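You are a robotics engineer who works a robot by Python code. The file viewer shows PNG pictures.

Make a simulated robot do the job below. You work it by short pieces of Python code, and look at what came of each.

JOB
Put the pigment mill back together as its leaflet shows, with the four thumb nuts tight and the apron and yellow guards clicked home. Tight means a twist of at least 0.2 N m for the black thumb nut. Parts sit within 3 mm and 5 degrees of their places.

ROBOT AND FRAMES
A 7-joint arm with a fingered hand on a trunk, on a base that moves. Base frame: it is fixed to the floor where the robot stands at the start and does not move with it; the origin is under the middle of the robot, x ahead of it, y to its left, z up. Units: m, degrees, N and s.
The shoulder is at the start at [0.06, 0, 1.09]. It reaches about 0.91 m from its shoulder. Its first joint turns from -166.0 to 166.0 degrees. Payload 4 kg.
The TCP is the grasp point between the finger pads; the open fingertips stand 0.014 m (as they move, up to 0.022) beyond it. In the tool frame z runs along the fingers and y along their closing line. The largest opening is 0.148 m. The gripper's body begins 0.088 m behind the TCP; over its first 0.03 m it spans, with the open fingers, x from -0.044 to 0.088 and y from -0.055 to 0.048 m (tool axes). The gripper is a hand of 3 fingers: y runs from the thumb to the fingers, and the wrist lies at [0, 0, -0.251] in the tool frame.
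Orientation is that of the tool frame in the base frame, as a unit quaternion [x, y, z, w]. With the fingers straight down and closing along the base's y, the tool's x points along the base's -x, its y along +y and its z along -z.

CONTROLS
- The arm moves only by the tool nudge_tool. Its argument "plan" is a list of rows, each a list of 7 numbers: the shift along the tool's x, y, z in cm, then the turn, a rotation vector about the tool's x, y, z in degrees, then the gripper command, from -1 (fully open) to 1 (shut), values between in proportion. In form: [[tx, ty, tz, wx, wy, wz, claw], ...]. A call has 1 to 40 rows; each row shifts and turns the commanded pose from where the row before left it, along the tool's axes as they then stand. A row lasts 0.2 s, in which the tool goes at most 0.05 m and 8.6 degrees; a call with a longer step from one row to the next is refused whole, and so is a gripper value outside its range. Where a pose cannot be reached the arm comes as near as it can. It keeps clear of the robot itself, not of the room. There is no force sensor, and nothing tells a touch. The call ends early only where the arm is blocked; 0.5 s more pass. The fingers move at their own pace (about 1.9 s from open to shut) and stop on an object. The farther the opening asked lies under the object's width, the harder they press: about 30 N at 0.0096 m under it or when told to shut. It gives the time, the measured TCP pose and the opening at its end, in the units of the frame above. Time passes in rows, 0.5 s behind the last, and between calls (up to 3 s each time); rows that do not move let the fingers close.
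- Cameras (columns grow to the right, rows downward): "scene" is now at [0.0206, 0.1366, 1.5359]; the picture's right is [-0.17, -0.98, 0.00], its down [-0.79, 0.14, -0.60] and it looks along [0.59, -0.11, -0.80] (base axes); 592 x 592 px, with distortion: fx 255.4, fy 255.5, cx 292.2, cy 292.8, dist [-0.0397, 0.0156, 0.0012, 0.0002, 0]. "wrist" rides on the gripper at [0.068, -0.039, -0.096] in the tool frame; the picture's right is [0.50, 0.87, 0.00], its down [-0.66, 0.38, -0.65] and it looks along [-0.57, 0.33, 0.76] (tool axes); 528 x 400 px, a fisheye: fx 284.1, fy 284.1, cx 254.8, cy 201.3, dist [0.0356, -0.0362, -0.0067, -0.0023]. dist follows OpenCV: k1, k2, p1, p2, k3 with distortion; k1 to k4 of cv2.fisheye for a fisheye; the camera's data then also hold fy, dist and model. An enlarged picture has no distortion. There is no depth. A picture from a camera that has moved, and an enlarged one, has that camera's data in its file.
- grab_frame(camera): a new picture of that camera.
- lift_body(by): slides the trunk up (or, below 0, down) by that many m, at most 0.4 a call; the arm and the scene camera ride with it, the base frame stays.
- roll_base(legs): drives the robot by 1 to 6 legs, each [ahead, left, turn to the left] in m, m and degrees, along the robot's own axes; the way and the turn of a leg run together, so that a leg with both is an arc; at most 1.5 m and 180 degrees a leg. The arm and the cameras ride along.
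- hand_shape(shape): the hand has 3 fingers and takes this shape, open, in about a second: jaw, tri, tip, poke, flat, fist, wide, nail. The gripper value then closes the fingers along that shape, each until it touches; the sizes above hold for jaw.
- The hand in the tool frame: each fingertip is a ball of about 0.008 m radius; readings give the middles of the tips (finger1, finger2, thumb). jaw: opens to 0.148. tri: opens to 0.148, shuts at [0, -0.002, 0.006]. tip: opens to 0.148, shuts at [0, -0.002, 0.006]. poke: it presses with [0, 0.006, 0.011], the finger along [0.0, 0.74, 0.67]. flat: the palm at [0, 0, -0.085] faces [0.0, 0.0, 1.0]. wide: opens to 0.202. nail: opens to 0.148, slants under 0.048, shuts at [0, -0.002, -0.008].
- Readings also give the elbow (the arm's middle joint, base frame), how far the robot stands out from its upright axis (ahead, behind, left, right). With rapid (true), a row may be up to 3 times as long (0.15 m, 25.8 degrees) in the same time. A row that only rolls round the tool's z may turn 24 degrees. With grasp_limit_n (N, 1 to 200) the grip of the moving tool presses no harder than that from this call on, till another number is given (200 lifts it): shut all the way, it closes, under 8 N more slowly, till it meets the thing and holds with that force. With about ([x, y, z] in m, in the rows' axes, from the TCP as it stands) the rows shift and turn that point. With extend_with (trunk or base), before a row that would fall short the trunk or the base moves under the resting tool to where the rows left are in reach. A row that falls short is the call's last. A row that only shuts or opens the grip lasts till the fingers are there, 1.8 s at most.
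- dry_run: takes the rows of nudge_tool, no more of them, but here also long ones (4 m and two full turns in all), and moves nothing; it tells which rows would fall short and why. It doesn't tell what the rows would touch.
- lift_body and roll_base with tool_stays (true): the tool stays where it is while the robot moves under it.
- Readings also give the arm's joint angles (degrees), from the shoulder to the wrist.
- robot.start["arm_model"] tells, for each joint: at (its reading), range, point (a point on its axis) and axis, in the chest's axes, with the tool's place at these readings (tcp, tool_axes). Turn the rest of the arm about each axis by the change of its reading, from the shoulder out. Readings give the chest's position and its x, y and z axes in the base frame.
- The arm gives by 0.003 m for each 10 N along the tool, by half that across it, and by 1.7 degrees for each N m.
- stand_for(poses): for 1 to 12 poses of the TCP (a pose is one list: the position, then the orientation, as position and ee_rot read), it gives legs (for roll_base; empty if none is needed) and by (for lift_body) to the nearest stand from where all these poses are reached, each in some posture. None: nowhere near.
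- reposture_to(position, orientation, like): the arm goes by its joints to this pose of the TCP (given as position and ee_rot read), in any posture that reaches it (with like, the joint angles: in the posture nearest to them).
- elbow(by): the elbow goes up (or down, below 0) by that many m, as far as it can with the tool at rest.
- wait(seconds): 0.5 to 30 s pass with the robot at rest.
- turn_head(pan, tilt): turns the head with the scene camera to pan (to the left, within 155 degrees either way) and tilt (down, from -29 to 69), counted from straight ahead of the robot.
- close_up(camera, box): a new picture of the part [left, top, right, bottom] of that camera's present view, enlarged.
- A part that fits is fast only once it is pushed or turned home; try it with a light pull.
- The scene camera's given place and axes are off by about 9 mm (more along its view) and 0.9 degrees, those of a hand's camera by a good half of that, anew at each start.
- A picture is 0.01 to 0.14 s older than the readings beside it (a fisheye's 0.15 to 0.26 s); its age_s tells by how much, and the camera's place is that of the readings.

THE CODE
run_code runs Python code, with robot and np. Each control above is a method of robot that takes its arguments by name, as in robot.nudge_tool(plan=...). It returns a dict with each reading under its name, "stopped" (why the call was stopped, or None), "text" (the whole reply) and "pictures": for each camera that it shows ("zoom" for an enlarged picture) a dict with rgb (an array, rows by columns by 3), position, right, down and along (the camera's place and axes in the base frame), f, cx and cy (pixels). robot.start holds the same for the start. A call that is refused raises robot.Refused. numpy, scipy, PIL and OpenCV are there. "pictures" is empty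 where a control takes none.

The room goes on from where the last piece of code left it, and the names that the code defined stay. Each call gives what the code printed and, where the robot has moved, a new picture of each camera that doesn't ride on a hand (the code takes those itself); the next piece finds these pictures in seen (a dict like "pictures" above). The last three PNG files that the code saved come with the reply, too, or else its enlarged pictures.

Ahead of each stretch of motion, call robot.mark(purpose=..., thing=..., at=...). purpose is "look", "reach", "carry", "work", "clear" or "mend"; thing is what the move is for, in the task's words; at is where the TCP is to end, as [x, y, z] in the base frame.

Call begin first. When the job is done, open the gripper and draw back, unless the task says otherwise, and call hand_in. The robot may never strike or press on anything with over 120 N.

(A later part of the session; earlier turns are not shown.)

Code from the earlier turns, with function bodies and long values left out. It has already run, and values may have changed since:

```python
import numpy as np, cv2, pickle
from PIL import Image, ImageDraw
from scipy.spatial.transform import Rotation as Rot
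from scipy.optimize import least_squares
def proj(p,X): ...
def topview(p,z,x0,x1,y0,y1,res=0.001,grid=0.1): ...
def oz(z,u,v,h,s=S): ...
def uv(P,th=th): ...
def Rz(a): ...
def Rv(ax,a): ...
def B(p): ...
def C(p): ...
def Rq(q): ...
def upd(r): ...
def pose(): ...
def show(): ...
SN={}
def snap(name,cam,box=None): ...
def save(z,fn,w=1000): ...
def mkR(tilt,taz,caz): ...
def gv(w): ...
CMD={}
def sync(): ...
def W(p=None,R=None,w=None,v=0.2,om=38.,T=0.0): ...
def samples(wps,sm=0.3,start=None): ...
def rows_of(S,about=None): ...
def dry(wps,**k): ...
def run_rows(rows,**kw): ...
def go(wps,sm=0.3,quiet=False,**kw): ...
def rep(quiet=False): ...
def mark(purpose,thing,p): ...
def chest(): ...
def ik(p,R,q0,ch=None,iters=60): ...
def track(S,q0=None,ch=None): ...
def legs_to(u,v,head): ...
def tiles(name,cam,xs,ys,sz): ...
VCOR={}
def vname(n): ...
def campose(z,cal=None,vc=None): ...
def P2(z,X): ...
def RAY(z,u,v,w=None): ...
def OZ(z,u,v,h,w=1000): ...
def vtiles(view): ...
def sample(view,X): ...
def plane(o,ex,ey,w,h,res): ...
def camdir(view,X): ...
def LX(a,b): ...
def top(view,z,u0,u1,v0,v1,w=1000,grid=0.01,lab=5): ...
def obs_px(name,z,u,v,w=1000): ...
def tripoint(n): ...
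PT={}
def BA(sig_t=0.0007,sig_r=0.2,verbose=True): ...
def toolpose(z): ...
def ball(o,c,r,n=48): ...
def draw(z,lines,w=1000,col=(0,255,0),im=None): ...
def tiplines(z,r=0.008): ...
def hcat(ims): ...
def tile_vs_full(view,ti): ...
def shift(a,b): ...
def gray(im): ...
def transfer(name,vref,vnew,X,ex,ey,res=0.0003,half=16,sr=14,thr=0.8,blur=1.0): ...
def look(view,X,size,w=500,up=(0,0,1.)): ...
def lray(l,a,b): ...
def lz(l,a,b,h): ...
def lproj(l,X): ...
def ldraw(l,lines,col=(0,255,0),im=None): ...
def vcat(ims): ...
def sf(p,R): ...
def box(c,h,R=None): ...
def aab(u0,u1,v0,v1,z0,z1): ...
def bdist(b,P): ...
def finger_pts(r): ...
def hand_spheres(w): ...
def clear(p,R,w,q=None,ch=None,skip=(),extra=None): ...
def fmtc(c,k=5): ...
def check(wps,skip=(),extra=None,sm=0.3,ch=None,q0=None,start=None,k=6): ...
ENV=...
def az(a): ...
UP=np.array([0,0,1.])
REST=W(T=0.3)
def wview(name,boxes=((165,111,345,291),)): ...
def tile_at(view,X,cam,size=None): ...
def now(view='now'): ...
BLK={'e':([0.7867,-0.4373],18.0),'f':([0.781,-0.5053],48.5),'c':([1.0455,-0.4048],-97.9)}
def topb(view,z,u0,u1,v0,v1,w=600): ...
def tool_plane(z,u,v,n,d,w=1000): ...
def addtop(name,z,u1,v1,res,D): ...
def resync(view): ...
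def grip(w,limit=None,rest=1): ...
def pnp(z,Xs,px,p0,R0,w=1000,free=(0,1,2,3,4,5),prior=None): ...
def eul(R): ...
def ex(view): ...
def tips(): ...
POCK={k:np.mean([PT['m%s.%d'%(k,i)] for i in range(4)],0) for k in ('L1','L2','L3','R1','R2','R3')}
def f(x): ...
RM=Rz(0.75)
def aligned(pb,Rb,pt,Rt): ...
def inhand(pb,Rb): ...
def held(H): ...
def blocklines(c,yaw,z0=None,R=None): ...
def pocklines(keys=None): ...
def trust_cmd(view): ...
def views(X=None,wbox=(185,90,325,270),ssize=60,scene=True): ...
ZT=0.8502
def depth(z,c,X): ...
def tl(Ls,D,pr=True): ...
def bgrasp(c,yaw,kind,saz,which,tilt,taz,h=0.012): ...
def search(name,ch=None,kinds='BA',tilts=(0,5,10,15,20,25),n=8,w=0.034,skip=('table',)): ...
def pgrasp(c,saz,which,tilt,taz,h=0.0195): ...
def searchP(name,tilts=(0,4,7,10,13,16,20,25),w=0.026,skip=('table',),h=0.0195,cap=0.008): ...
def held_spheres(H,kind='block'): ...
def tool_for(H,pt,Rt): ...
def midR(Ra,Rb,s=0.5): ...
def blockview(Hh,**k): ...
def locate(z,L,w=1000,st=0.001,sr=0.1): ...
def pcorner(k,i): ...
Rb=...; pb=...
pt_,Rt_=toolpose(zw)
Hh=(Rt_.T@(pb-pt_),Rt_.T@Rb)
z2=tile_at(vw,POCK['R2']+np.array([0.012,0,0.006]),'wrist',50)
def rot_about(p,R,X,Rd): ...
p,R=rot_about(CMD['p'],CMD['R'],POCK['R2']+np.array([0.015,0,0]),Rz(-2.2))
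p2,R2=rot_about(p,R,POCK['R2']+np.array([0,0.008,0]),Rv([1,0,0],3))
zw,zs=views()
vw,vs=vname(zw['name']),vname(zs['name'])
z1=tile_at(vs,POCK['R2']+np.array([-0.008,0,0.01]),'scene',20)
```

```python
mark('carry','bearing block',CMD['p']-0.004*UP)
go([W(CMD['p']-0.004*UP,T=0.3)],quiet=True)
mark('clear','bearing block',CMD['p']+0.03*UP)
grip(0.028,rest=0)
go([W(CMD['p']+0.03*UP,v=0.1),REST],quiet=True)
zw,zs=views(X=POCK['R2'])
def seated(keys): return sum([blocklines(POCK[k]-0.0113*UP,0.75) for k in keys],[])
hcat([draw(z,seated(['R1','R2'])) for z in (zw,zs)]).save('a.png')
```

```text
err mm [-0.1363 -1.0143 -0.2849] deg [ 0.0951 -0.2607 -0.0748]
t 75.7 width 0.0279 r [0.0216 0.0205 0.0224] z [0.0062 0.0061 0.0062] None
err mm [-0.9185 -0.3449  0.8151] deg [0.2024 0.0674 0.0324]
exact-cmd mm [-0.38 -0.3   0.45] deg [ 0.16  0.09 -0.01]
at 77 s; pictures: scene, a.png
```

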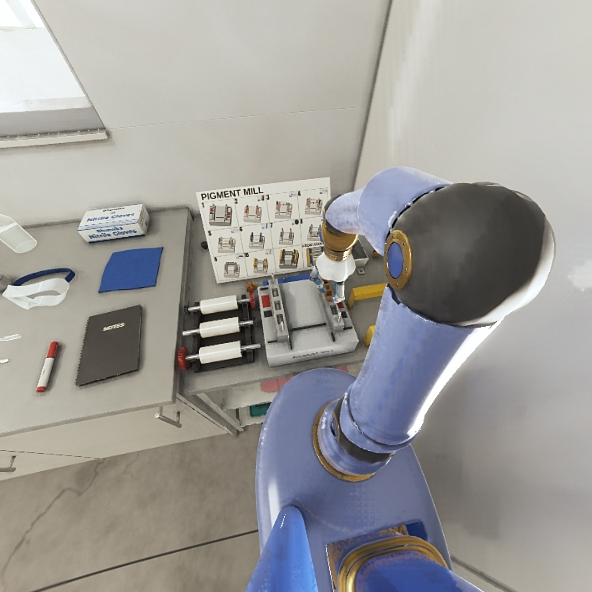

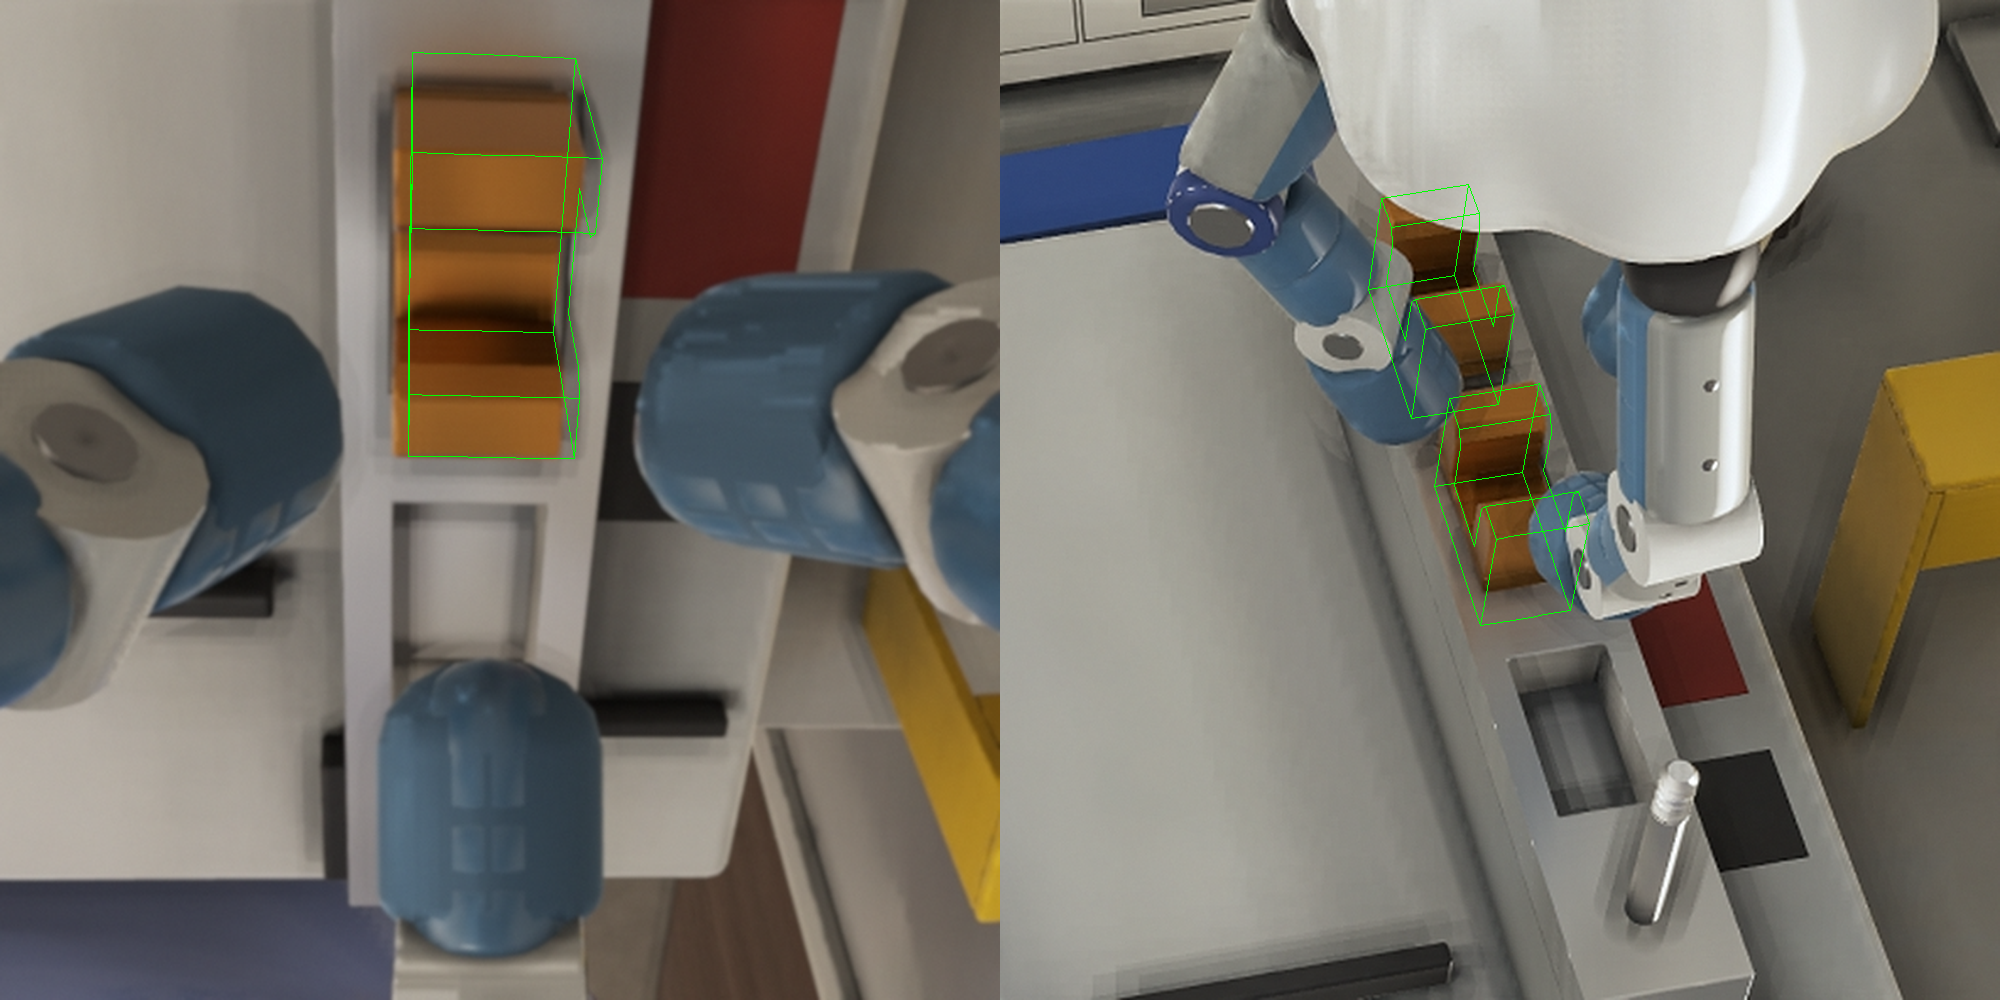

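```python
ENV['blkR2']=box(POCK['R2']+0.0075*UP,[0.015,0.008,0.0075],RM)
src=open('lib.py').read(); i=src.rindex('def hand_spheres'); j=src.index('def clear',i)
s=src[i:j].replace('(-0.112,0.047)','(-0.112,0.044)'); open('lib.py','a').write('\n'+s); exec(s)
for h in (0.0195,0.0215):
  for tilt in (0,3,5,7,9):
    for taz in ((230,250,270,290) if tilt else (0,)):
        p,R,hs=pgrasp(BLK['d'][0],335.5,1,tilt,taz,h); q,e=ik(p,R,[28,60,0,40,-10,70,60])
        cl=clear(p,R,0.024,q,skip=('table',)); print(h,tilt,taz,'ik %.1f'%(e*1000),q[3].round(),hs.round(4),'wall %.1f(%s) hopper %.1f'%(cl['wallR'][0]*1000,cl['wallR'][1],cl['hopper'][0]*1000))
```

```text
0.0195 0 0 ik 0.0 33.0 [0.0195 0.0195 0.0195] wall -6.5(palm) hopper 4.0
0.0195 3 230 ik 0.0 30.0 [0.019  0.0193 0.0202] wall -1.9(palm) hopper 2.0
0.0195 3 250 ik 0.0 34.0 [0.0189 0.0196 0.0201] wall -0.8(palm) hopper 1.5
0.0195 3 270 ik 0.0 38.0 [0.0188 0.0198 0.0199] wall -0.4(palm) hopper 1.3
0.0195 3 290 ik 0.0 41.0 [0.0188 0.02   0.0197] wall -0.8(palm) hopper 1.4
0.0195 5 230 ik 0.0 27.0 [0.0187 0.0192 0.0206] wall 0.5(f2) hopper 0.7
0.0195 5 250 ik 0.0 35.0 [0.0185 0.0196 0.0204] wall 1.3(f2) hopper -0.2
0.0195 5 270 ik 0.0 41.0 [0.0184 0.02   0.0202] wall 1.5(f2) hopper -0.5
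0.0195 5 290 ik 0.0 45.0 [0.0184 0.0203 0.0198] wall 1.2(f2) hopper -0.3
0.0195 7 230 ik 0.0 23.0 [0.0184 0.0191 0.021 ] wall 1.9(f2) hopper -0.7
0.0195 7 250 ik 0.0 36.0 [0.0181 0.0196 0.0208] wall 2.9(f2) hopper -1.8
0.0195 7 270 ik 0.0 44.0 [0.0179 0.0202 0.0204] wall 3.2(f2) hopper -2.2
0.0195 7 290 ik 0.0 49.0 [0.018  0.0206 0.0199] wall 2.8(f2) hopper -2.0
0.0195 9 230 ik 0.0 17.0 [0.0181 0.019  0.0215] wall 3.3(f2) hopper -2.0
0.0195 9 250 ik 0.0 36.0 [0.0177 0.0197 0.0212] wall 4.6(f2) hopper -3.3
0.0195 9 270 ik 0.0 46.0 [0.0175 0.0203 0.0207] wall 5.0(f2) hopper -3.8
0.0195 9 290 ik 0.0 52.0 [0.0175 0.0209 0.02  ] wall 4.4(f2) hopper -3.5
0.0215 0 0 ik 0.0 33.0 [0.0215 0.0215 0.0215] wall -6.5(palm) hopper 4.9
0.0215 3 230 ik 0.0 30.0 [0.021  0.0213 0.0222] wall -1.9(palm) hopper 3.4
0.0215 3 250 ik 0.0 34.0 [0.0209 0.0216 0.0221] wall -0.8(palm) hopper 2.9
0.0215 3 270 ik 0.0 38.0 [0.0208 0.0218 0.0219] wall -0.4(palm) hopper 2.7
0.0215 3 290 ik 0.0 41.0 [0.0208 0.022  0.0217] wall -0.8(palm) hopper 2.8
0.0215 5 230 ik 0.0 27.0 [0.0207 0.0212 0.0226] wall 0.5(f2) hopper 2.0
0.0215 5 250 ik 0.0 35.0 [0.0205 0.0216 0.0224] wall 1.3(f2) hopper 1.2
0.0215 5 270 ik 0.0 41.0 [0.0204 0.022  0.0222] wall 1.5(f2) hopper 0.8
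0.0215 5 290 ik 0.0 45.0 [0.0204 0.0223 0.0218] wall 1.2(f2) hopper 1.0
0.0215 7 230 ik 0.0 23.0 [0.0204 0.0211 0.023 ] wall 1.9(f2) hopper 0.7
0.0215 7 250 ik 0.0 36.0 [0.0201 0.0216 0.0228] wall 2.9(f2) hopper -0.5
0.0215 7 270 ik 0.0 44.0 [0.0199 0.0222 0.0224] wall 3.2(f2) hopper -1.0
0.0215 7 290 ik 0.0 49.0 [0.02   0.0226 0.0219] wall 2.8(f2) hopper -0.7
0.0215 9 230 ik 0.0 17.0 [0.0201 0.021  0.0235] wall 3.3(f2) hopper -0.7
0.0215 9 250 ik 0.0 36.0 [0.0197 0.0217 0.0232] wall 4.6(f2) hopper -2.2
0.0215 9 270 ik 0.0 46.0 [0.0195 0.0223 0.0227] wall 5.0(f2) hopper -2.7
0.0215 9 290 ik 0.0 52.0 [0.0195 0.0229 0.022 ] wall 4.4(f2) hopper -2.4
at 77 s; pictures: none, as the robot has not moved
```

```python
def pgrasp2(c,saz,droll,which,tilt,taz,h=0.0195):
    caz=saz+droll-(60,-60,180)[which]; R=mkR(tilt,taz,caz)
    return np.r_[c,ZT+h]+0.008*az(saz)-R[:,2]*0.0045,R
pd,Rd=pgrasp2(BLK['d'][0],335.5,-5,1,5.5,270,0.0205); print(pd,fmtc(clear(pd,Rd,0.026,skip=('table',))))
mark('reach','bearing block',pd)
wp=[W(CMD['p']+0.03*UP,v=0.15),W([0.82,-0.44,1.03],midR(CMD['R'],Rd,0.7),0.026),W(pd+np.array([0,0.008,0.10]),Rd),W(pd+np.array([0,0.001,0.03]),v=0.1),REST]
check(wp,skip=('table',)); go(wp)
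zw,zs=views()
hcat([draw(zw,blocklines(*BLK['d'])+tiplines(zw)),draw(zs,blocklines(*BLK['d']))]).save('a.png'); save(SN[vname(zw['name'])],'b.png')
```

```text
[ 0.9225 -0.5175  0.8752] hopper -1(th), wallR 5(palm), hopperlow 15(th), hoptab 32(th), leaflet 111(cam)
17 rows; ik err 0.0 mm q end [23. 64. -4. 40. -1. 73. 64.] | wallR 6(palm@16), hopper 17(th@16), blkR2 19(th@0), studR3 24(f2@0), blkR1 30(f1@0), railR 30(f2@0)
err mm [-2.1691 -0.4723 -0.0793] deg [ 0.0614 -0.3008 -0.3818]
t 80.3 stopped None p [ 0.9203 -0.517   0.9051] z [ 0.0046 -0.0948 -0.9955] y [ 0.0016 -0.9955  0.0948] w 0.0272 jaw
  q [24.1, 63.4, -2.5, 42.5, -2.8, 71.5, 65.2] elbow [ 0.6311 -0.3524  1.2073] tips [[0.017, 0.0098, 0.0064], [-0.0178, 0.0107, 0.0061], [0.0002, -0.0224, 0.0062]]
exact-cmd mm [-0.67 -0.77  0.35] deg [-0.04 -0.3  -0.19]
at 80 s; pictures: scene, a.png, b.png
```

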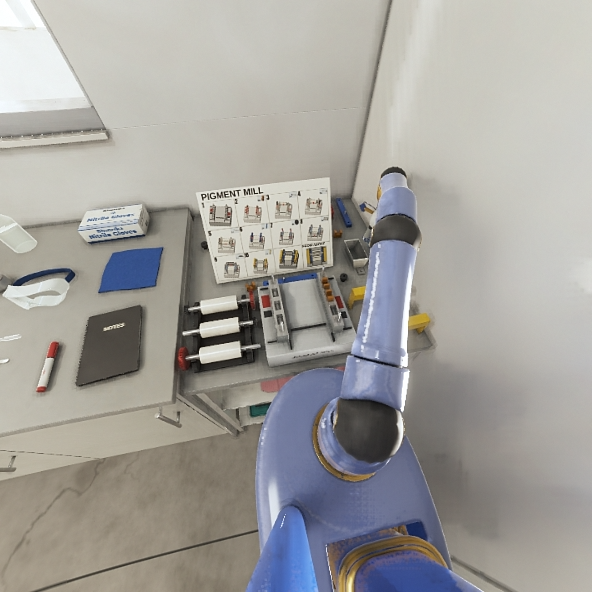

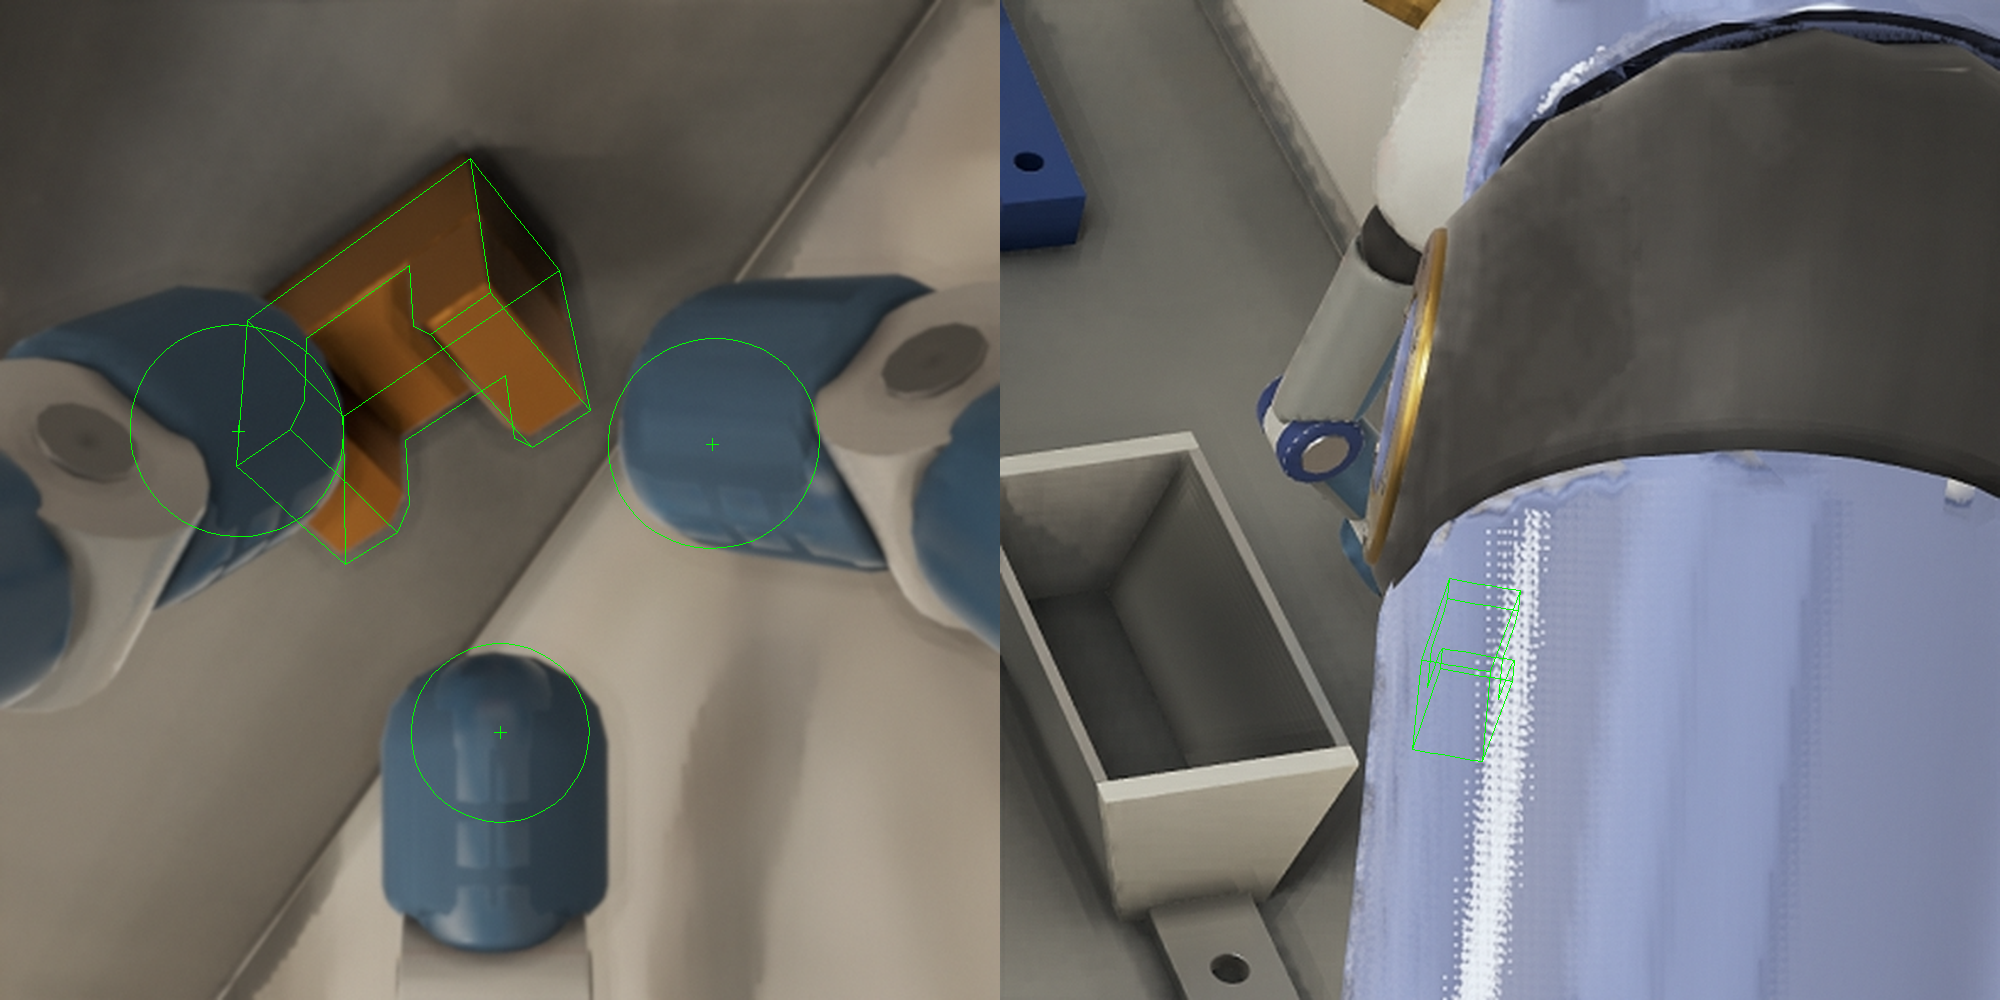

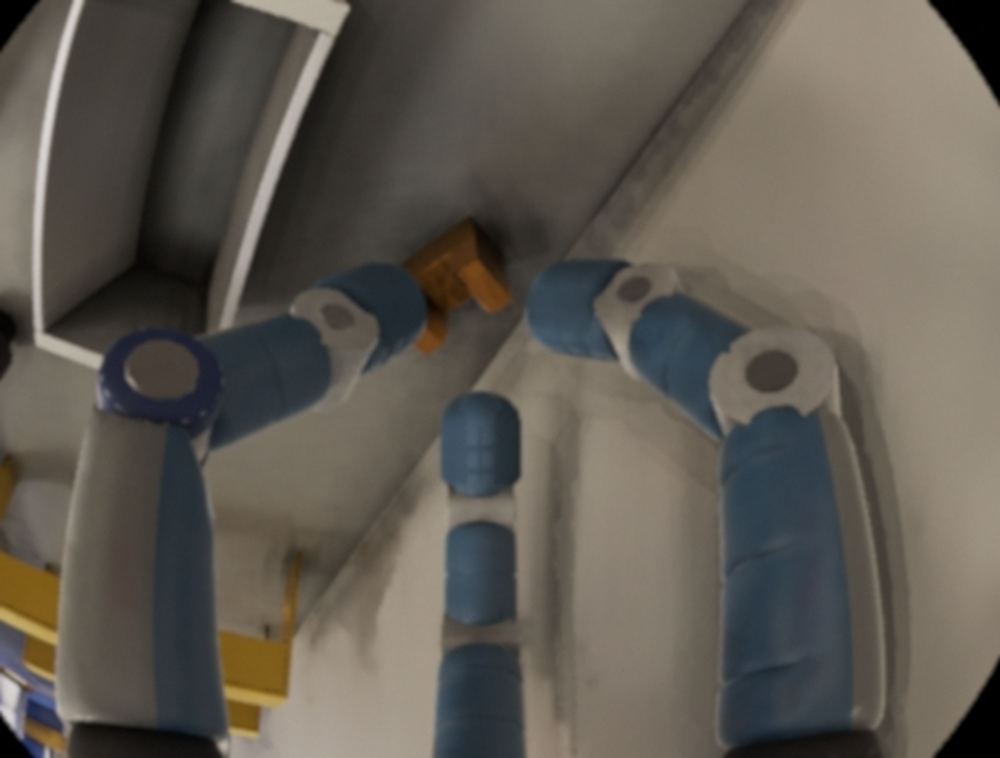

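```python
go([W(pd+np.array([0.0005,0.0007,0]),v=0.05)],quiet=True); grip(0,10)
Hh=inhand(np.r_[BLK['d'][0],ZT]+np.array([0.0005,0.0007,0]),Rz(-24.5-4))
mark('carry','bearing block',POCK['L3']+0.016*UP)
go([W(CMD['p']+np.array([0,0.0005,0.03]),v=0.08),W(CMD['p']+np.array([0,0.006,0.07]),v=0.12),REST],quiet=True); tips()
zw,zs=blockview(Hh,scene=False)
```

```text
err mm [-0.5731 -0.9049 -0.2793] deg [ 0.0614 -0.3008 -0.3818]
t 82.9 width 0.0116 r [0.0118 0.0158 0.0125] z [0.0056 0.0046 0.0054] None
err mm [-0.297  -0.532  -0.3793] deg [-0.0185  0.0628 -0.1711]
w 0.0118 r [0.012  0.0149 0.0125] z [0.0051 0.0047 0.0054]
exact-cmd mm [-0.65  1.1  -0.3 ] deg [-0.05 -0.01 -0.33]
at 85 s; pictures: scene, a.png, b.png
```

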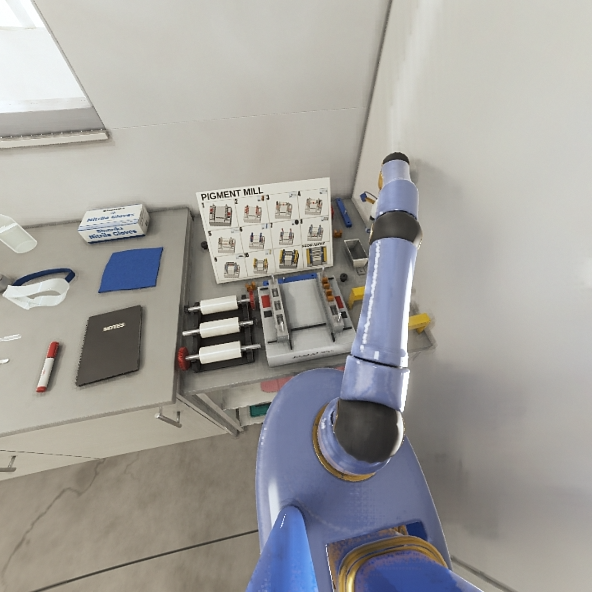

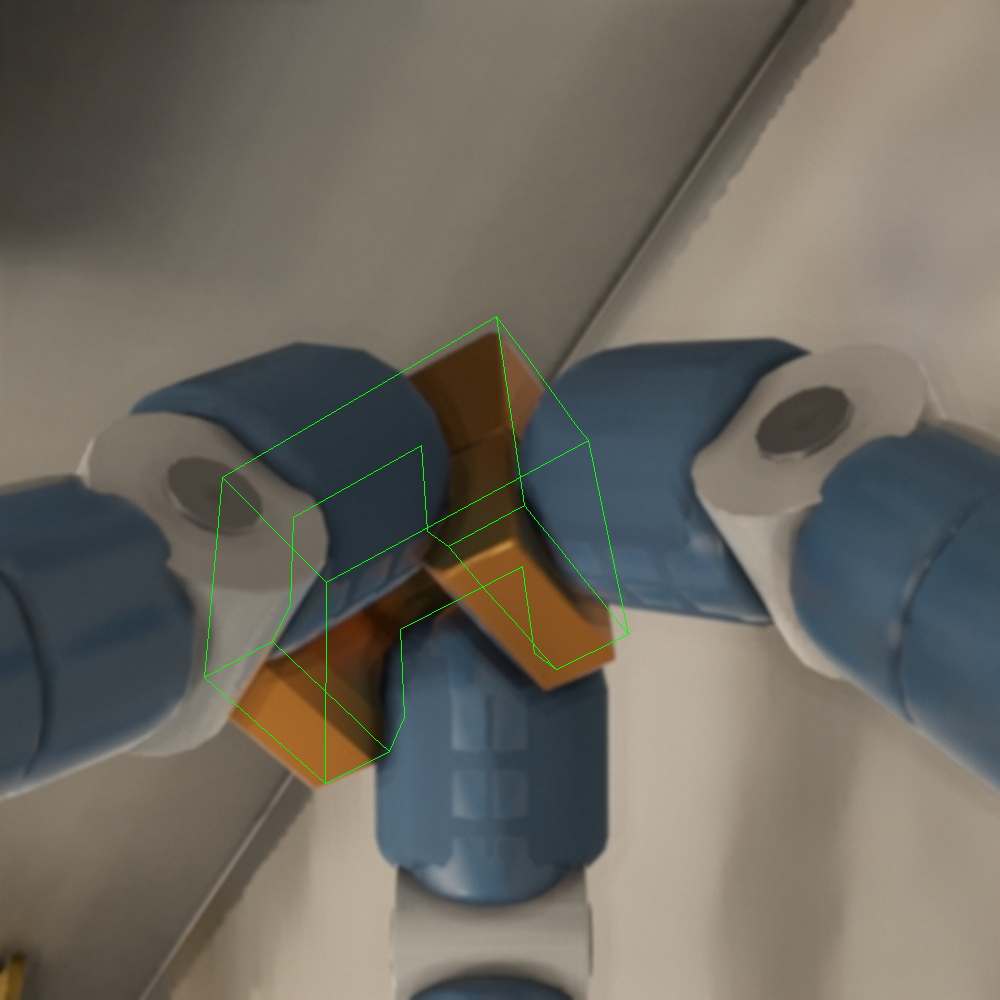

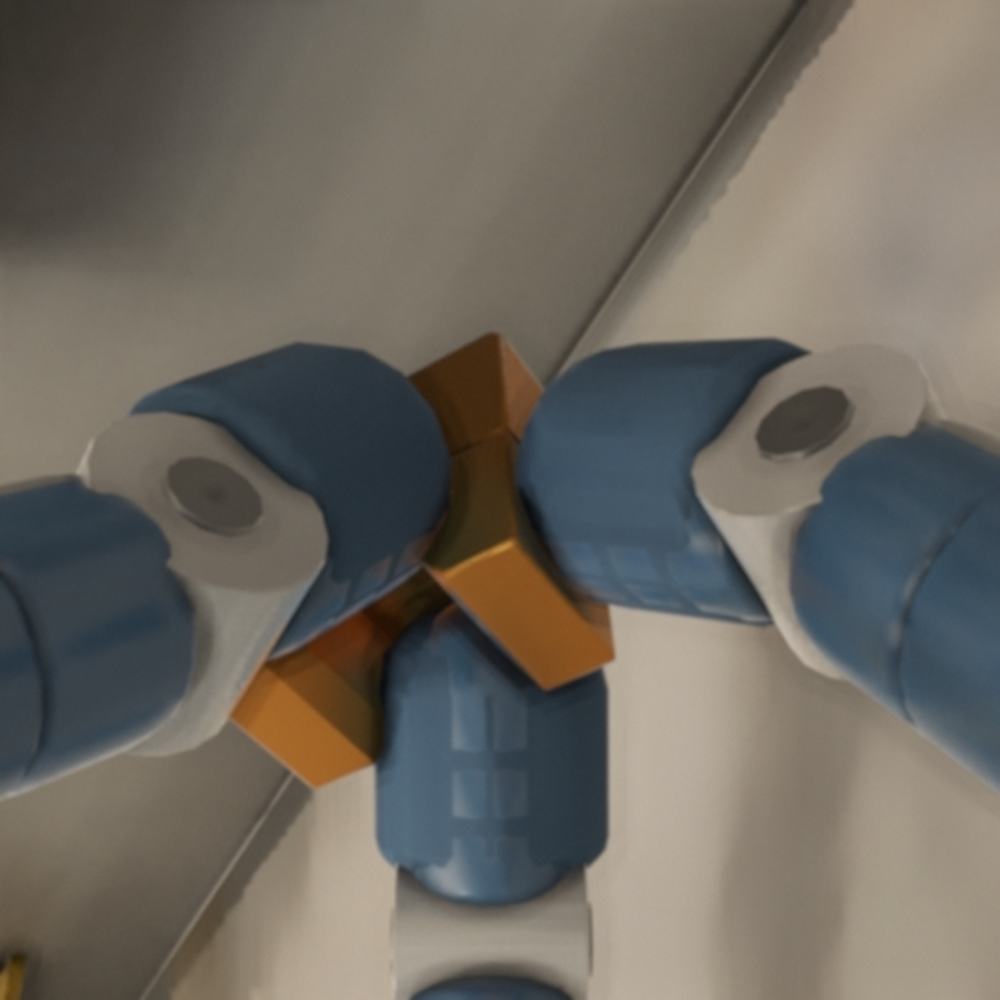

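```python
s=r'''
from scipy.spatial import ConvexHull
from scipy.ndimage import map_coordinates, gaussian_filter
def hull(V): return ConvexHull(np.array(V,float)).equations
def boxv(x0,x1,y0,y1,z0,z1): return np.array([(x,y,z) for x in(x0,x1) for y in(y0,y1) for z in(z0,z1)],float)
def hits(eq,o,X,eps=0.0004):
    """is the segment o->X cut by the convex body (shrunk by eps)?"""
    d=X-o; num=-(eq[:,:3]@o+eq[:,3]+eps); den=d@eq[:,:3].T
    with np.errstate(divide='ignore',invalid='ignore'): t=num/den
    t0=np.where(den<0,t,-np.inf).max(1); t1=np.where(den>0,t,np.inf).min(1)
    return (t0<t1)&(t0<1)&(t1>0)
def finger_occ(z,o,X,grow=0.0012):
    st=z['st']; p,R=toolpose(z) if z['cam']=='wrist' else (CMD['p'],CMD['R']); S=[]
    for t,a in zip(st['fingertips'],(30,150,-90)):
        for r,zz,th in finger_pts(np.hypot(t[0],t[1])): S.append([r*np.cos(np.radians(a)),r*np.sin(np.radians(a)),zz,max(th,0.0095)+grow])
    if z['cam']!='wrist': S+=[[0,0,-0.11,0.05],[0,0,-0.16,0.04]]
    S=np.array(S); Cc=p+S[:,:3]@R.T-o; d=X-o; L=np.linalg.norm(d,axis=1); d=d/L[:,None]
    t=np.clip(d@Cc.T,0,L[:,None]); dist=np.linalg.norm(Cc[None]-t[...,None]*d[:,None],axis=2)
    return (dist<S[:,3]).any(1)
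class Body:
    def __init__(s,edges,solids,p=None,R=None,step=0.0008):
        s.E=[np.array(e,float) for e in edges]; s.S=[hull(v) for v in solids]; s.p=np.zeros(3) if p is None else np.array(p,float); s.R=np.eye(3) if R is None else R
        P=[];T=[]
        for e in s.E:
            if len(e)==2:
                L=np.linalg.norm(e[1]-e[0]); n=int(min(40,max(1,(L-0.0015)/step)))
                for k in np.linspace(0.001/L,1-0.001/L,n): P.append(e[0]+k*(e[1]-e[0])); T.append((e[1]-e[0])/L)
            else:
                for a,b in zip(e[:-1],e[1:]): P.append((a+b)/2); T.append((b-a)/np.linalg.norm(b-a))
        s.P=np.array(P); s.T=np.array(T)
    def at(s,p,R):
        import copy; b=copy.copy(s); b.p=np.array(p,float); b.R=R; return b
    def lines(s): return [s.p+e@s.R.T for e in s.E]
    def hides(s,o,X):
        m=np.zeros(len(X),bool); ol=s.R.T@(o-s.p); Xl=(X-s.p)@s.R
        for eq in s.S: m|=hits(eq,ol,Xl)
        return m
def visible(z,b,others=(),fingers=True):
    o,R=campose(z); X=b.p+b.P@b.R.T; m=((X-o)@R[:,2])>0.02; q=P2(z,X); h,w=z['rgb'].shape[:2]
    m&=(q[:,0]>6)&(q[:,0]<w-7)&(q[:,1]>6)&(q[:,1]<h-7)&~b.hides(o,X)
    for c in others: m&=~c.hides(o,X)
    if fingers: m&=~finger_occ(z,o,X)
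    return m
def match(z,b,m,rng,thr=1.2):
    if 'sm' not in z: z['sm']=gaussian_filter(z['rgb'].astype(np.float32),(0.8,0.8,0))
    X=b.p+b.P[m]@b.R.T; T=b.T[m]@b.R.T; o,_=campose(z); q=P2(z,X); t=P2(z,X+1e-4*T)-q; t/=np.linalg.norm(t,axis=1)[:,None]+1e-12; n=np.c_[-t[:,1],t[:,0]]
    ppm=z['f']/np.median(np.linalg.norm(X-o,axis=1)); rp=max(2.0,rng*ppm); ss=np.arange(-rp-1,rp+1.01,0.5); I=0
    for k in (-2,0,2):
        Q=q[:,None]+ss[None,:,None]*n[:,None]+k*t[:,None]
        I=I+np.stack([map_coordinates(z['sm'][...,c],[Q[...,1],Q[...,0]],order=1,mode='nearest') for c in range(3)],-1)/3
    g=np.linalg.norm(I[:,2:]-I[:,:-2],axis=2); s2=ss[1:-1]; pk=np.zeros_like(g,bool); pk[:,1:-1]=(g[:,1:-1]>=g[:,2:])&(g[:,1:-1]>g[:,:-2])
    sc=np.where(pk,np.sqrt(g)*np.exp(-0.5*(s2/rp)**2),0); j=np.clip(sc.argmax(1),1,g.shape[1]-2); i=np.arange(len(j)); ok=(sc.max(1)>0)&(g[i,j]>thr*2)
    off=s2[j]+0.25*(g[i,j-1]-g[i,j+1])/(g[i,j-1]-2*g[i,j]+g[i,j+1]-1e-9)
    return np.where(m)[0][ok],(q+off[:,None]*n)[ok],n[ok],ppm
def fit_body(zs,b,others=(),rngs=(0.0015,0.0008,0.0005),prior=(0.003,0.003,0.003,0.1,0.1,0.1),fingers=True,pr=True):
    p0,R0=b.p,b.R; x=np.zeros(6); cur=lambda x:b.at(p0+x[:3],Rot.from_rotvec(x[3:]).as_matrix()@R0)
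    for rng in rngs:
        c=cur(x); M=[]
        for z in zs:
            m=visible(z,c,others,fingers)
            if m.sum()>2: M.append((z,)+match(z,c,m,rng))
        def f(x):
            c=cur(x); r=[((P2(z,c.p+c.P[i]@c.R.T)-q)*n).sum(1)/max(0.7,0.00012*ppm) for z,i,q,n,ppm in M]
            r=np.concatenate(r); return np.r_[np.sign(r)*np.sqrt(np.log1p(r*r))*0.6,x/np.array(prior)]
        s=least_squares(f,x,x_scale=np.r_[[1e-3]*3,[0.03]*3],diff_step=None); x=s.x
    sd=np.sqrt(np.diag(np.linalg.inv(s.jac.T@s.jac)))
    if pr: print('fit: n',[len(a[1]) for a in M],'moved mm',(1000*x[:3]).round(2),'deg',np.degrees(x[3:]).round(2),'sd',(1000*sd[:3]).round(2),np.degrees(sd[3:]).round(2),'cost',round(np.median(np.abs(s.fun[:-6])),2))
    return cur(x)
def fit_view(zs,bodies,others=(),rngs=(0.002,0.001,0.0005),st=0.001,sr=0.1,fingers=True):
    v=vname(zs[0]['name']); v0=VCOR.get(v,np.zeros(6)).copy(); x=np.zeros(6)
    for rng in rngs:
        VCOR[v]=v0+x; M=[]
        for z in zs:
            for b in bodies:
                m=visible(z,b,[c for c in list(others)+list(bodies) if c is not b],fingers)
                if m.sum()>2: M.append((z,b)+match(z,b,m,rng))
        def f(x):
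            VCOR[v]=v0+x; r=np.concatenate([((P2(z,b.p+b.P[i]@b.R.T)-q)*n).sum(1)/max(0.7,0.00012*ppm) for z,b,i,q,n,ppm in M])
            return np.r_[np.sign(r)*np.sqrt(np.log1p(r*r))*0.6,x[:3]/st,x[3:]/np.radians(sr)]
        s=least_squares(f,x,x_scale=0.001); x=s.x
    VCOR[v]=v0+x; print('view',v,'n',sum(len(a[2]) for a in M),'shift mm',(1000*x[:3]).round(2),'deg',np.degrees(x[3:]).round(2),'cost',round(np.median(np.abs(s.fun[:-6])),2))
def dots(z,bodies,others=(),w=1000,im=None,cols=((0,255,0),(255,0,255),(0,255,255),(255,255,0))):
    im=draw(z,[],w) if im is None else im; d=ImageDraw.Draw(im); s=im.width/z['rgb'].shape[1]
    for k,b in enumerate(bodies):
        m=visible(z,b,[c for c in list(others)+list(bodies) if c is not b])
        if m.any():
            for x,y in (P2(z,b.p+b.P[m]@b.R.T)+.5)*s-.5: d.ellipse([x-1,y-1,x+1,y+1],fill=cols[k%len(cols)])
    return im
def loop(P): P=list(P); return [(a,b) for a,b in zip(P,P[1:]+P[:1])]
def prism_edges(prof,y0,y1,cross=None):
    A=[(x,y0,z) for x,z in prof]; Bq=[(x,y1,z) for x,z in prof]
    return loop(A)+loop(Bq)+[(A[i],Bq[i]) for i in (range(len(prof)) if cross is None else cross)]
def circle(c,r,n=24,ax=2):
    t=np.linspace(0,2*np.pi,n+1); P=np.c_[r*np.cos(t),r*np.sin(t),0*t]; return np.array(c)+(P if ax==2 else P[:,[0,2,1]] if ax==1 else P[:,[2,0,1]])
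'''
open('lib.py','a').write(s); exec(s)
L_,T_,H_=0.01485,0.0079,0.0262
prof=[(-L_,0),(L_,0),(L_,H_),(0.0083,H_),(0.0065,H_-0.004),(0.0065,0.012),(-0.0065,0.012),(-0.0065,H_-0.004),(-0.0083,H_),(-L_,H_)]
BLOCK=Body(prism_edges(prof,-T_,T_,(0,1,2,3,8,9)),[boxv(-L_,L_,-T_,T_,0,0.012)]+[[(s*x,y,z) for x,z in ((L_,0),(L_,H_),(0.0083,H_),(0.0065,H_-0.004),(0.0065,0)) for y in(-T_,T_)] for s in(1,-1)])
MC=np.mean(list(POCK.values()),0)     # mill origin: middle of the rail tops
print(MC); 
for n in ('mrL.0','mrL.3','mrR.1','mrR.2','mredL.0','mredL.3','mblkL.0','mblkL.3','mredR.0','mredR.3','mblkR.0','mblkR.3','mL1.0','mL1.3','mR3.0','mR3.3','studR1','studL3'): print(n,RM.T@(PT[n]-MC))
pb,Rb=pnp(zw,[(L_,T_,0),(L_,T_,.012),(L_,T_,H_),(L_,-T_,H_),(.0083,-T_,H_),(.0083,T_,H_),(-L_,-T_,H_)],[(497,332),(506,428),(514,539),(614,659),(546,690),(441,574),(315,788)],*held(Hh))
b=fit_body([zw],BLOCK.at(pb,Rb)); print(eul(Rb),eul(b.R),b.p-pb); dots(zw,[b]).save('a.png')
```

```text
[ 0.6878 -0.1894  0.9568]
mrL.0 [0.095  0.0892 0.    ]
mrL.3 [-0.0942  0.0612 -0.0004]
mrR.1 [ 0.0949 -0.0893 -0.0003]
mrR.2 [-0.0948 -0.0612 -0.0002]
mredL.0 [ 0.067   0.1169 -0.0364]
mredL.3 [ 0.0228  0.0934 -0.0361]
mblkL.0 [ 0.0112  0.117  -0.0366]
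mblkL.3 [-0.0113  0.0935 -0.0361]
mredR.0 [ 0.0221 -0.0929 -0.0367]
mredR.3 [-0.0219 -0.1169 -0.0365]
mblkR.0 [-0.0341 -0.093  -0.0367]
mblkR.3 [-0.0562 -0.117  -0.0366]
mL1.0 [0.0606 0.0835 0.0003]
mL1.3 [ 0.0297  0.0667 -0.0001]
mR3.0 [-0.0296 -0.0666 -0.0001]
mR3.3 [-0.0609 -0.0835 -0.0002]
studR1 [ 0.0801 -0.0749  0.0419]
studL3 [-0.08    0.0752  0.0421]
pnp res mm [0.25 0.54 0.15 0.05 0.16 0.13 0.08]
fit: n [116] moved mm [1.69 1.02 1.9 ] deg [-0.36 -0.36  0.05] sd [0.21 0.12 0.21] [0.31 0.23 0.31] cost 0.25
[  1.57  -2.89 -29.23] [  1.43  -3.38 -29.18] [0.0017 0.001  0.0019]
at 85 s; pictures: a.png
```

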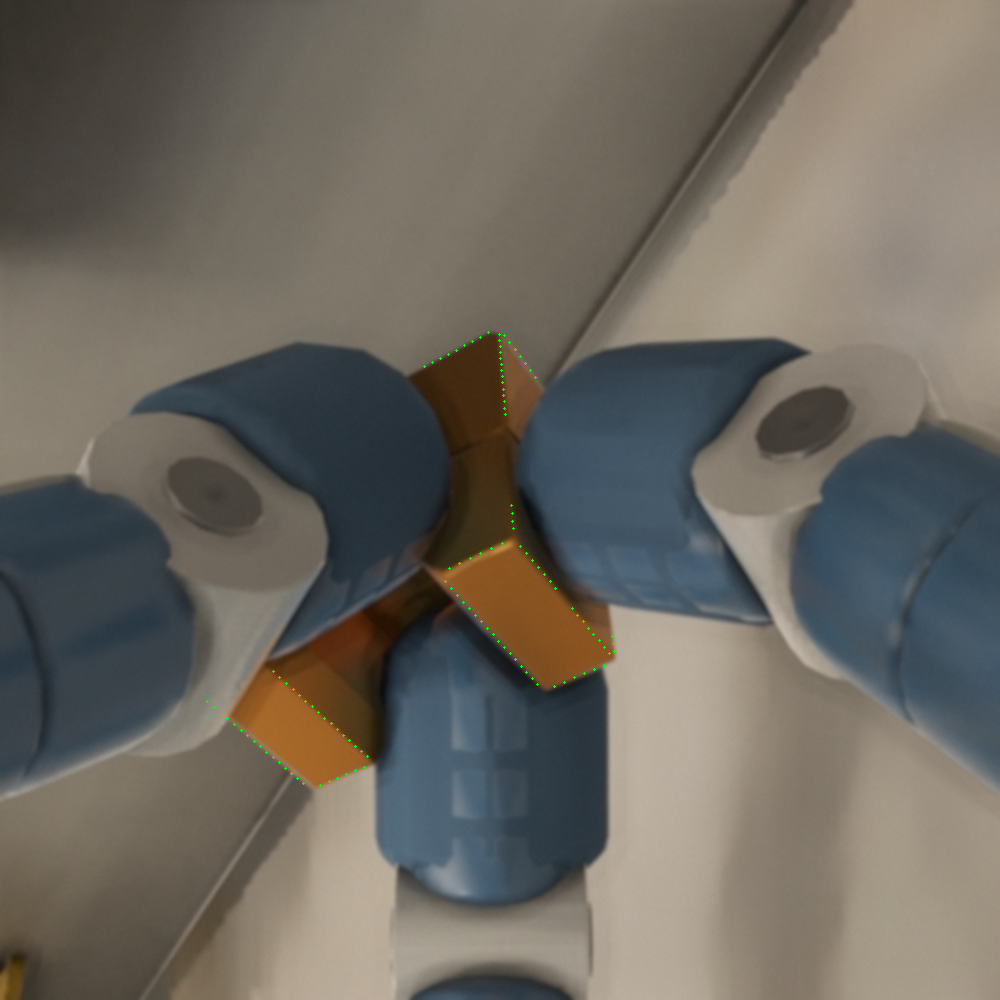

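```python
s=r'''
def rect(x0,x1,y0,y1,z): return loop([(x0,y0,z),(x1,y0,z),(x1,y1,z),(x0,y1,z)])
def M(x,y,z=0.): return MC+RM@np.array([x,y,z],float)
E=[];S=[]
for sy in (1,-1):
    y=sy*0.0752; E+=rect(-0.0948,0.0948,y-0.014,y+0.014,0); S.append(boxv(-0.0948,0.0948,y-0.014,y+0.014,-0.0365,0))
    for x in (-0.0452,0,0.0452): E+=rect(x-0.0155,x+0.0155,y-0.0084,y+0.0084,0)
    for x in (-0.08,0.08): S.append(boxv(x-0.0035,x+0.0035,y-0.0035,y+0.0035,0,0.043))
E+=rect(0.0225,0.067,0.0932,0.117,-0.0364)+rect(-0.0112,0.0112,0.0932,0.117,-0.0364)+rect(-0.0221,0.0221,-0.117,-0.093,-0.0365)+rect(-0.0563,-0.0341,-0.117,-0.093,-0.0365)
MILL=Body(E,S,MC,RM,step=0.0015)
for k in POCK: POCK[k]=M({'1':0.0452,'2':0,'3':-0.0452}[k[1]],0.0752 if k[0]=='L' else -0.0752)
PLACED=[]
def measure_block(Hh,key,extra_tile=True):
    zw,zs=views(X=POCK[key]+0.01*UP,ssize=50); b=BLOCK.at(*held(Hh))
    fit_view([zw],[MILL],[b]+PLACED); fit_view([zs],[MILL],[b]+PLACED,st=0.0005,sr=0.03)
    pt,Rt=toolpose(zw); b=BLOCK.at(pt+CMD['R']@Hh[0],b.R)
    b=fit_body([zw,zs],b,[MILL]+PLACED,rngs=(0.002,0.001,0.0005))
    print('block in pocket frame mm',(1000*RM.T@(b.p-POCK[key])).round(2),'deg',eul(RM.T@b.R))
    hcat([dots(z,[b,MILL],PLACED) for z in (zw,zs)]).save('a.png')
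    return b,zw,zs
'''
open('lib.py','a').write(s); exec(s)
PLACED=[BLOCK.at(POCK[k]-0.0113*UP,RM) for k in ('R1','R2')]
Hh=inhand((pb+b.p)/2,b.R)
p,R=tool_for(Hh,POCK['L3']+0.005*UP,RM)
wp=[W(CMD['p']+np.array([-0.03,0.04,0.09]),v=0.18),W([0.78,-0.35,1.05],midR(CMD['R'],R,0.4),v=0.22),W(p+np.array([0.01,-0.03,0.065]),R,v=0.22),W(p+0.035*UP,v=0.12),W(p,v=0.08),REST]
check(wp,skip=('table',),extra=held_spheres(Hh)); go(wp); b,zw,zs=measure_block(Hh,'L3')
```

```text
20 rows; ik err 0.0 mm q end [ -8.   6.  16. 125.  -9.  52.  90.] | railL 4(held@19), wallR 11(palm@0), studL3 16(held@17), mill 41(held@19), studR1 41(held@10), hopper 45(held@0)
err mm [ 0.1162 -0.0743 -1.2136] deg [0.2074 0.0118 0.0708]
t 88.6 stopped None p [ 0.6514 -0.1126  0.9851] z [-0.0106 -0.1051 -0.9944] y [ 0.51  -0.856  0.085] w 0.0118 jaw
  q [-7.0, 6.2, 17.7, 125.3, -9.0, 52.2, 89.6] elbow [ 0.4089 -0.2007  1.4221] tips [[0.0102, 0.0063, 0.0051], [-0.0119, 0.0073, 0.005], [-0.0004, -0.0125, 0.0054]]
exact-cmd mm [-0.83  0.3   0.23] deg [ 0.29  0.06 -0.03]
view w22 n 64 shift mm [0.04 0.04 0.01] deg [ 0.   -0.03 -0.05] cost 0.32
view s22 n 78 shift mm [ 0.11 -0.15 -0.19] deg [-0.01  0.01  0.  ] cost 0.2
fit: n [106, 188] moved mm [1.08 0.82 0.03] deg [-0.99 -1.33 -0.5 ] sd [0.08 0.05 0.05] [0.18 0.17 0.15] cost 0.44
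block in pocket frame mm [1.13 0.84 5.04] deg [-1.   -1.32 -0.49]
at 89 s; pictures: scene, a.png
```

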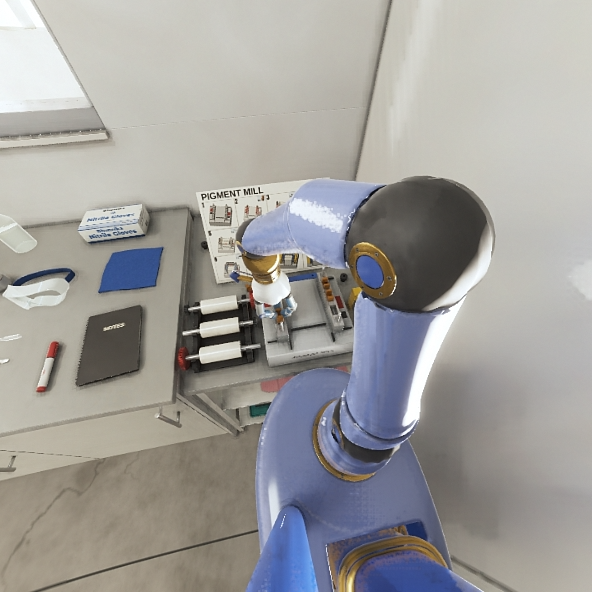

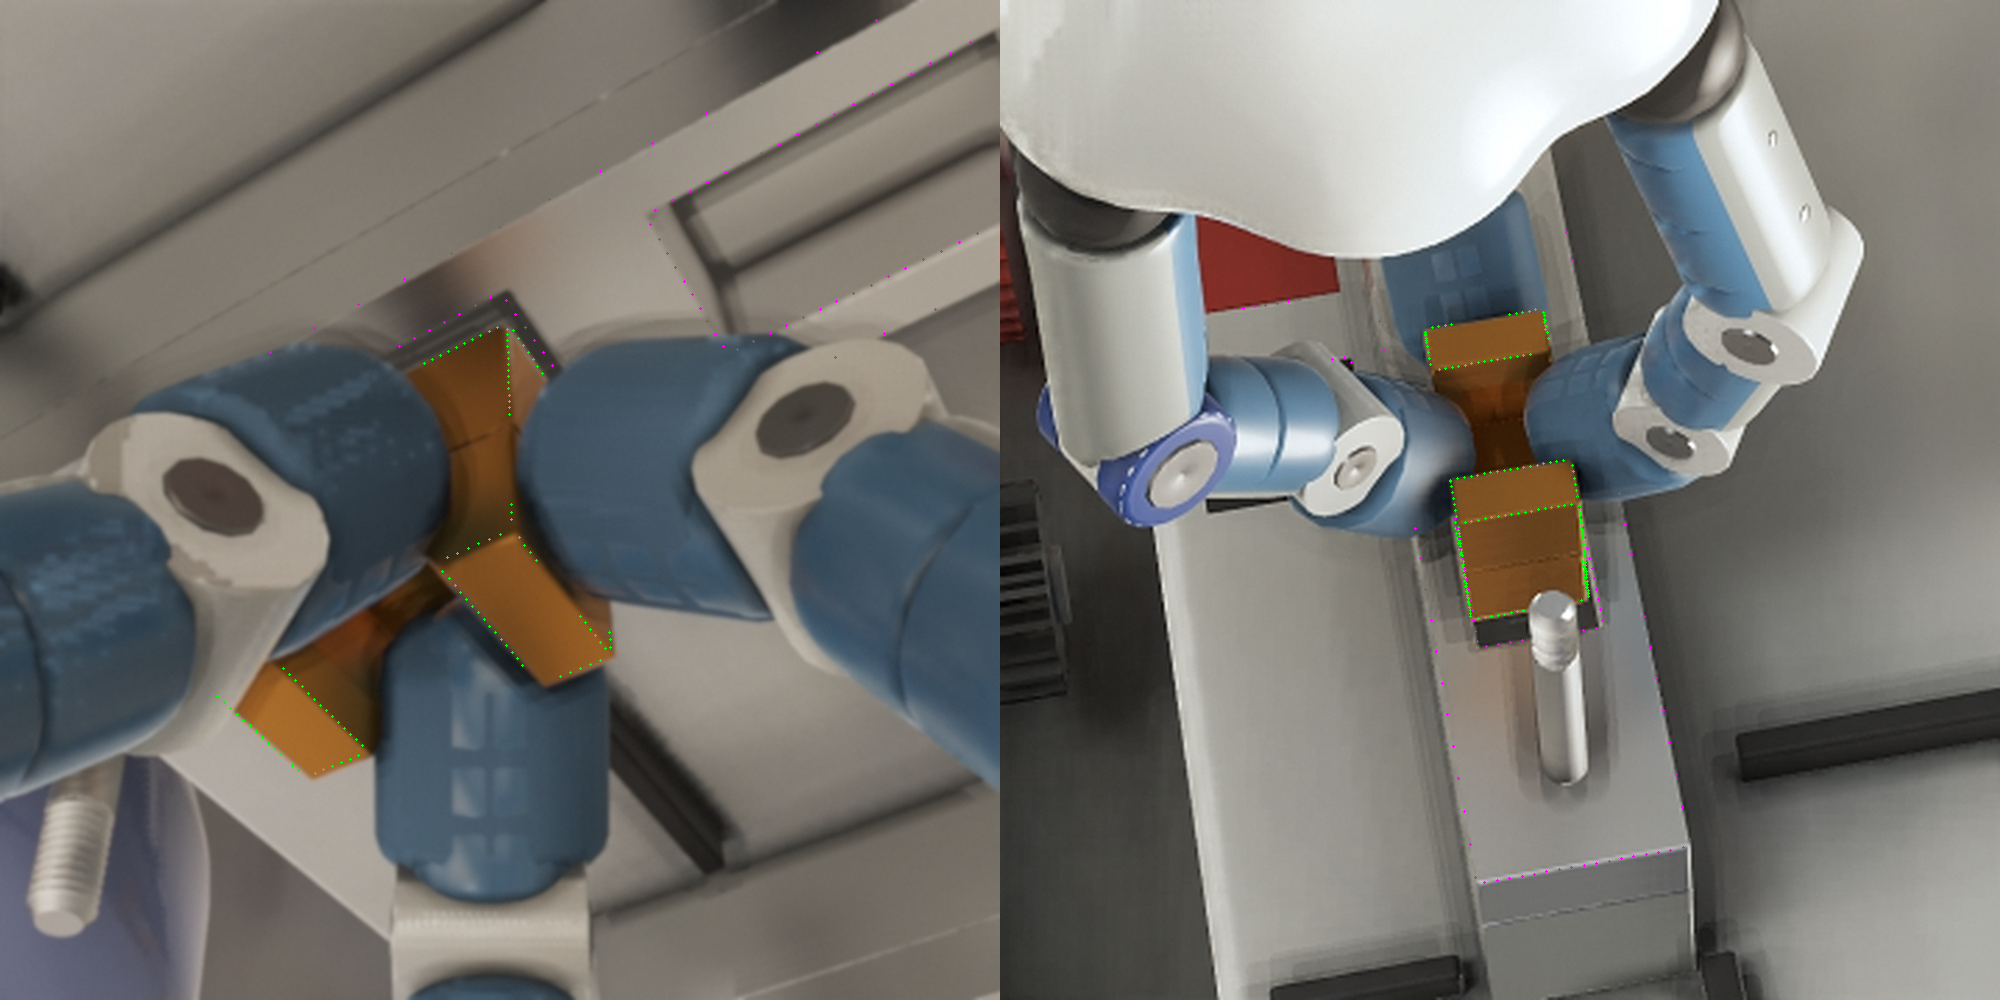

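```python
Hh=inhand(b.p,b.R); p,R=tool_for(Hh,POCK['L3']+0.0012*UP,RM)
go([W(p,R,T=0.4),REST],quiet=True); b,zw,zs=measure_block(Hh,'L3')
```

```text
err mm [-0.4581  0.0327 -0.6954] deg [-0.0849  0.1067  0.1127]
exact-cmd mm [-1.13  0.69 -0.79] deg [ 0.09  0.17 -0.03]
view w23 n 56 shift mm [ 0.14 -0.23 -0.05] deg [ 0.01 -0.04 -0.07] cost 0.41
view s23 n 73 shift mm [ 0.1  -0.17 -0.08] deg [-0.01  0.   -0.  ] cost 0.17
fit: n [115, 180] moved mm [0.2  0.07 0.08] deg [1.55 0.85 1.29] sd [0.07 0.05 0.05] [0.16 0.16 0.15] cost 0.39
block in pocket frame mm [ 0.33 -0.16  1.23] deg [1.57 0.81 1.3 ]
at 90 s; pictures: scene, a.png
```

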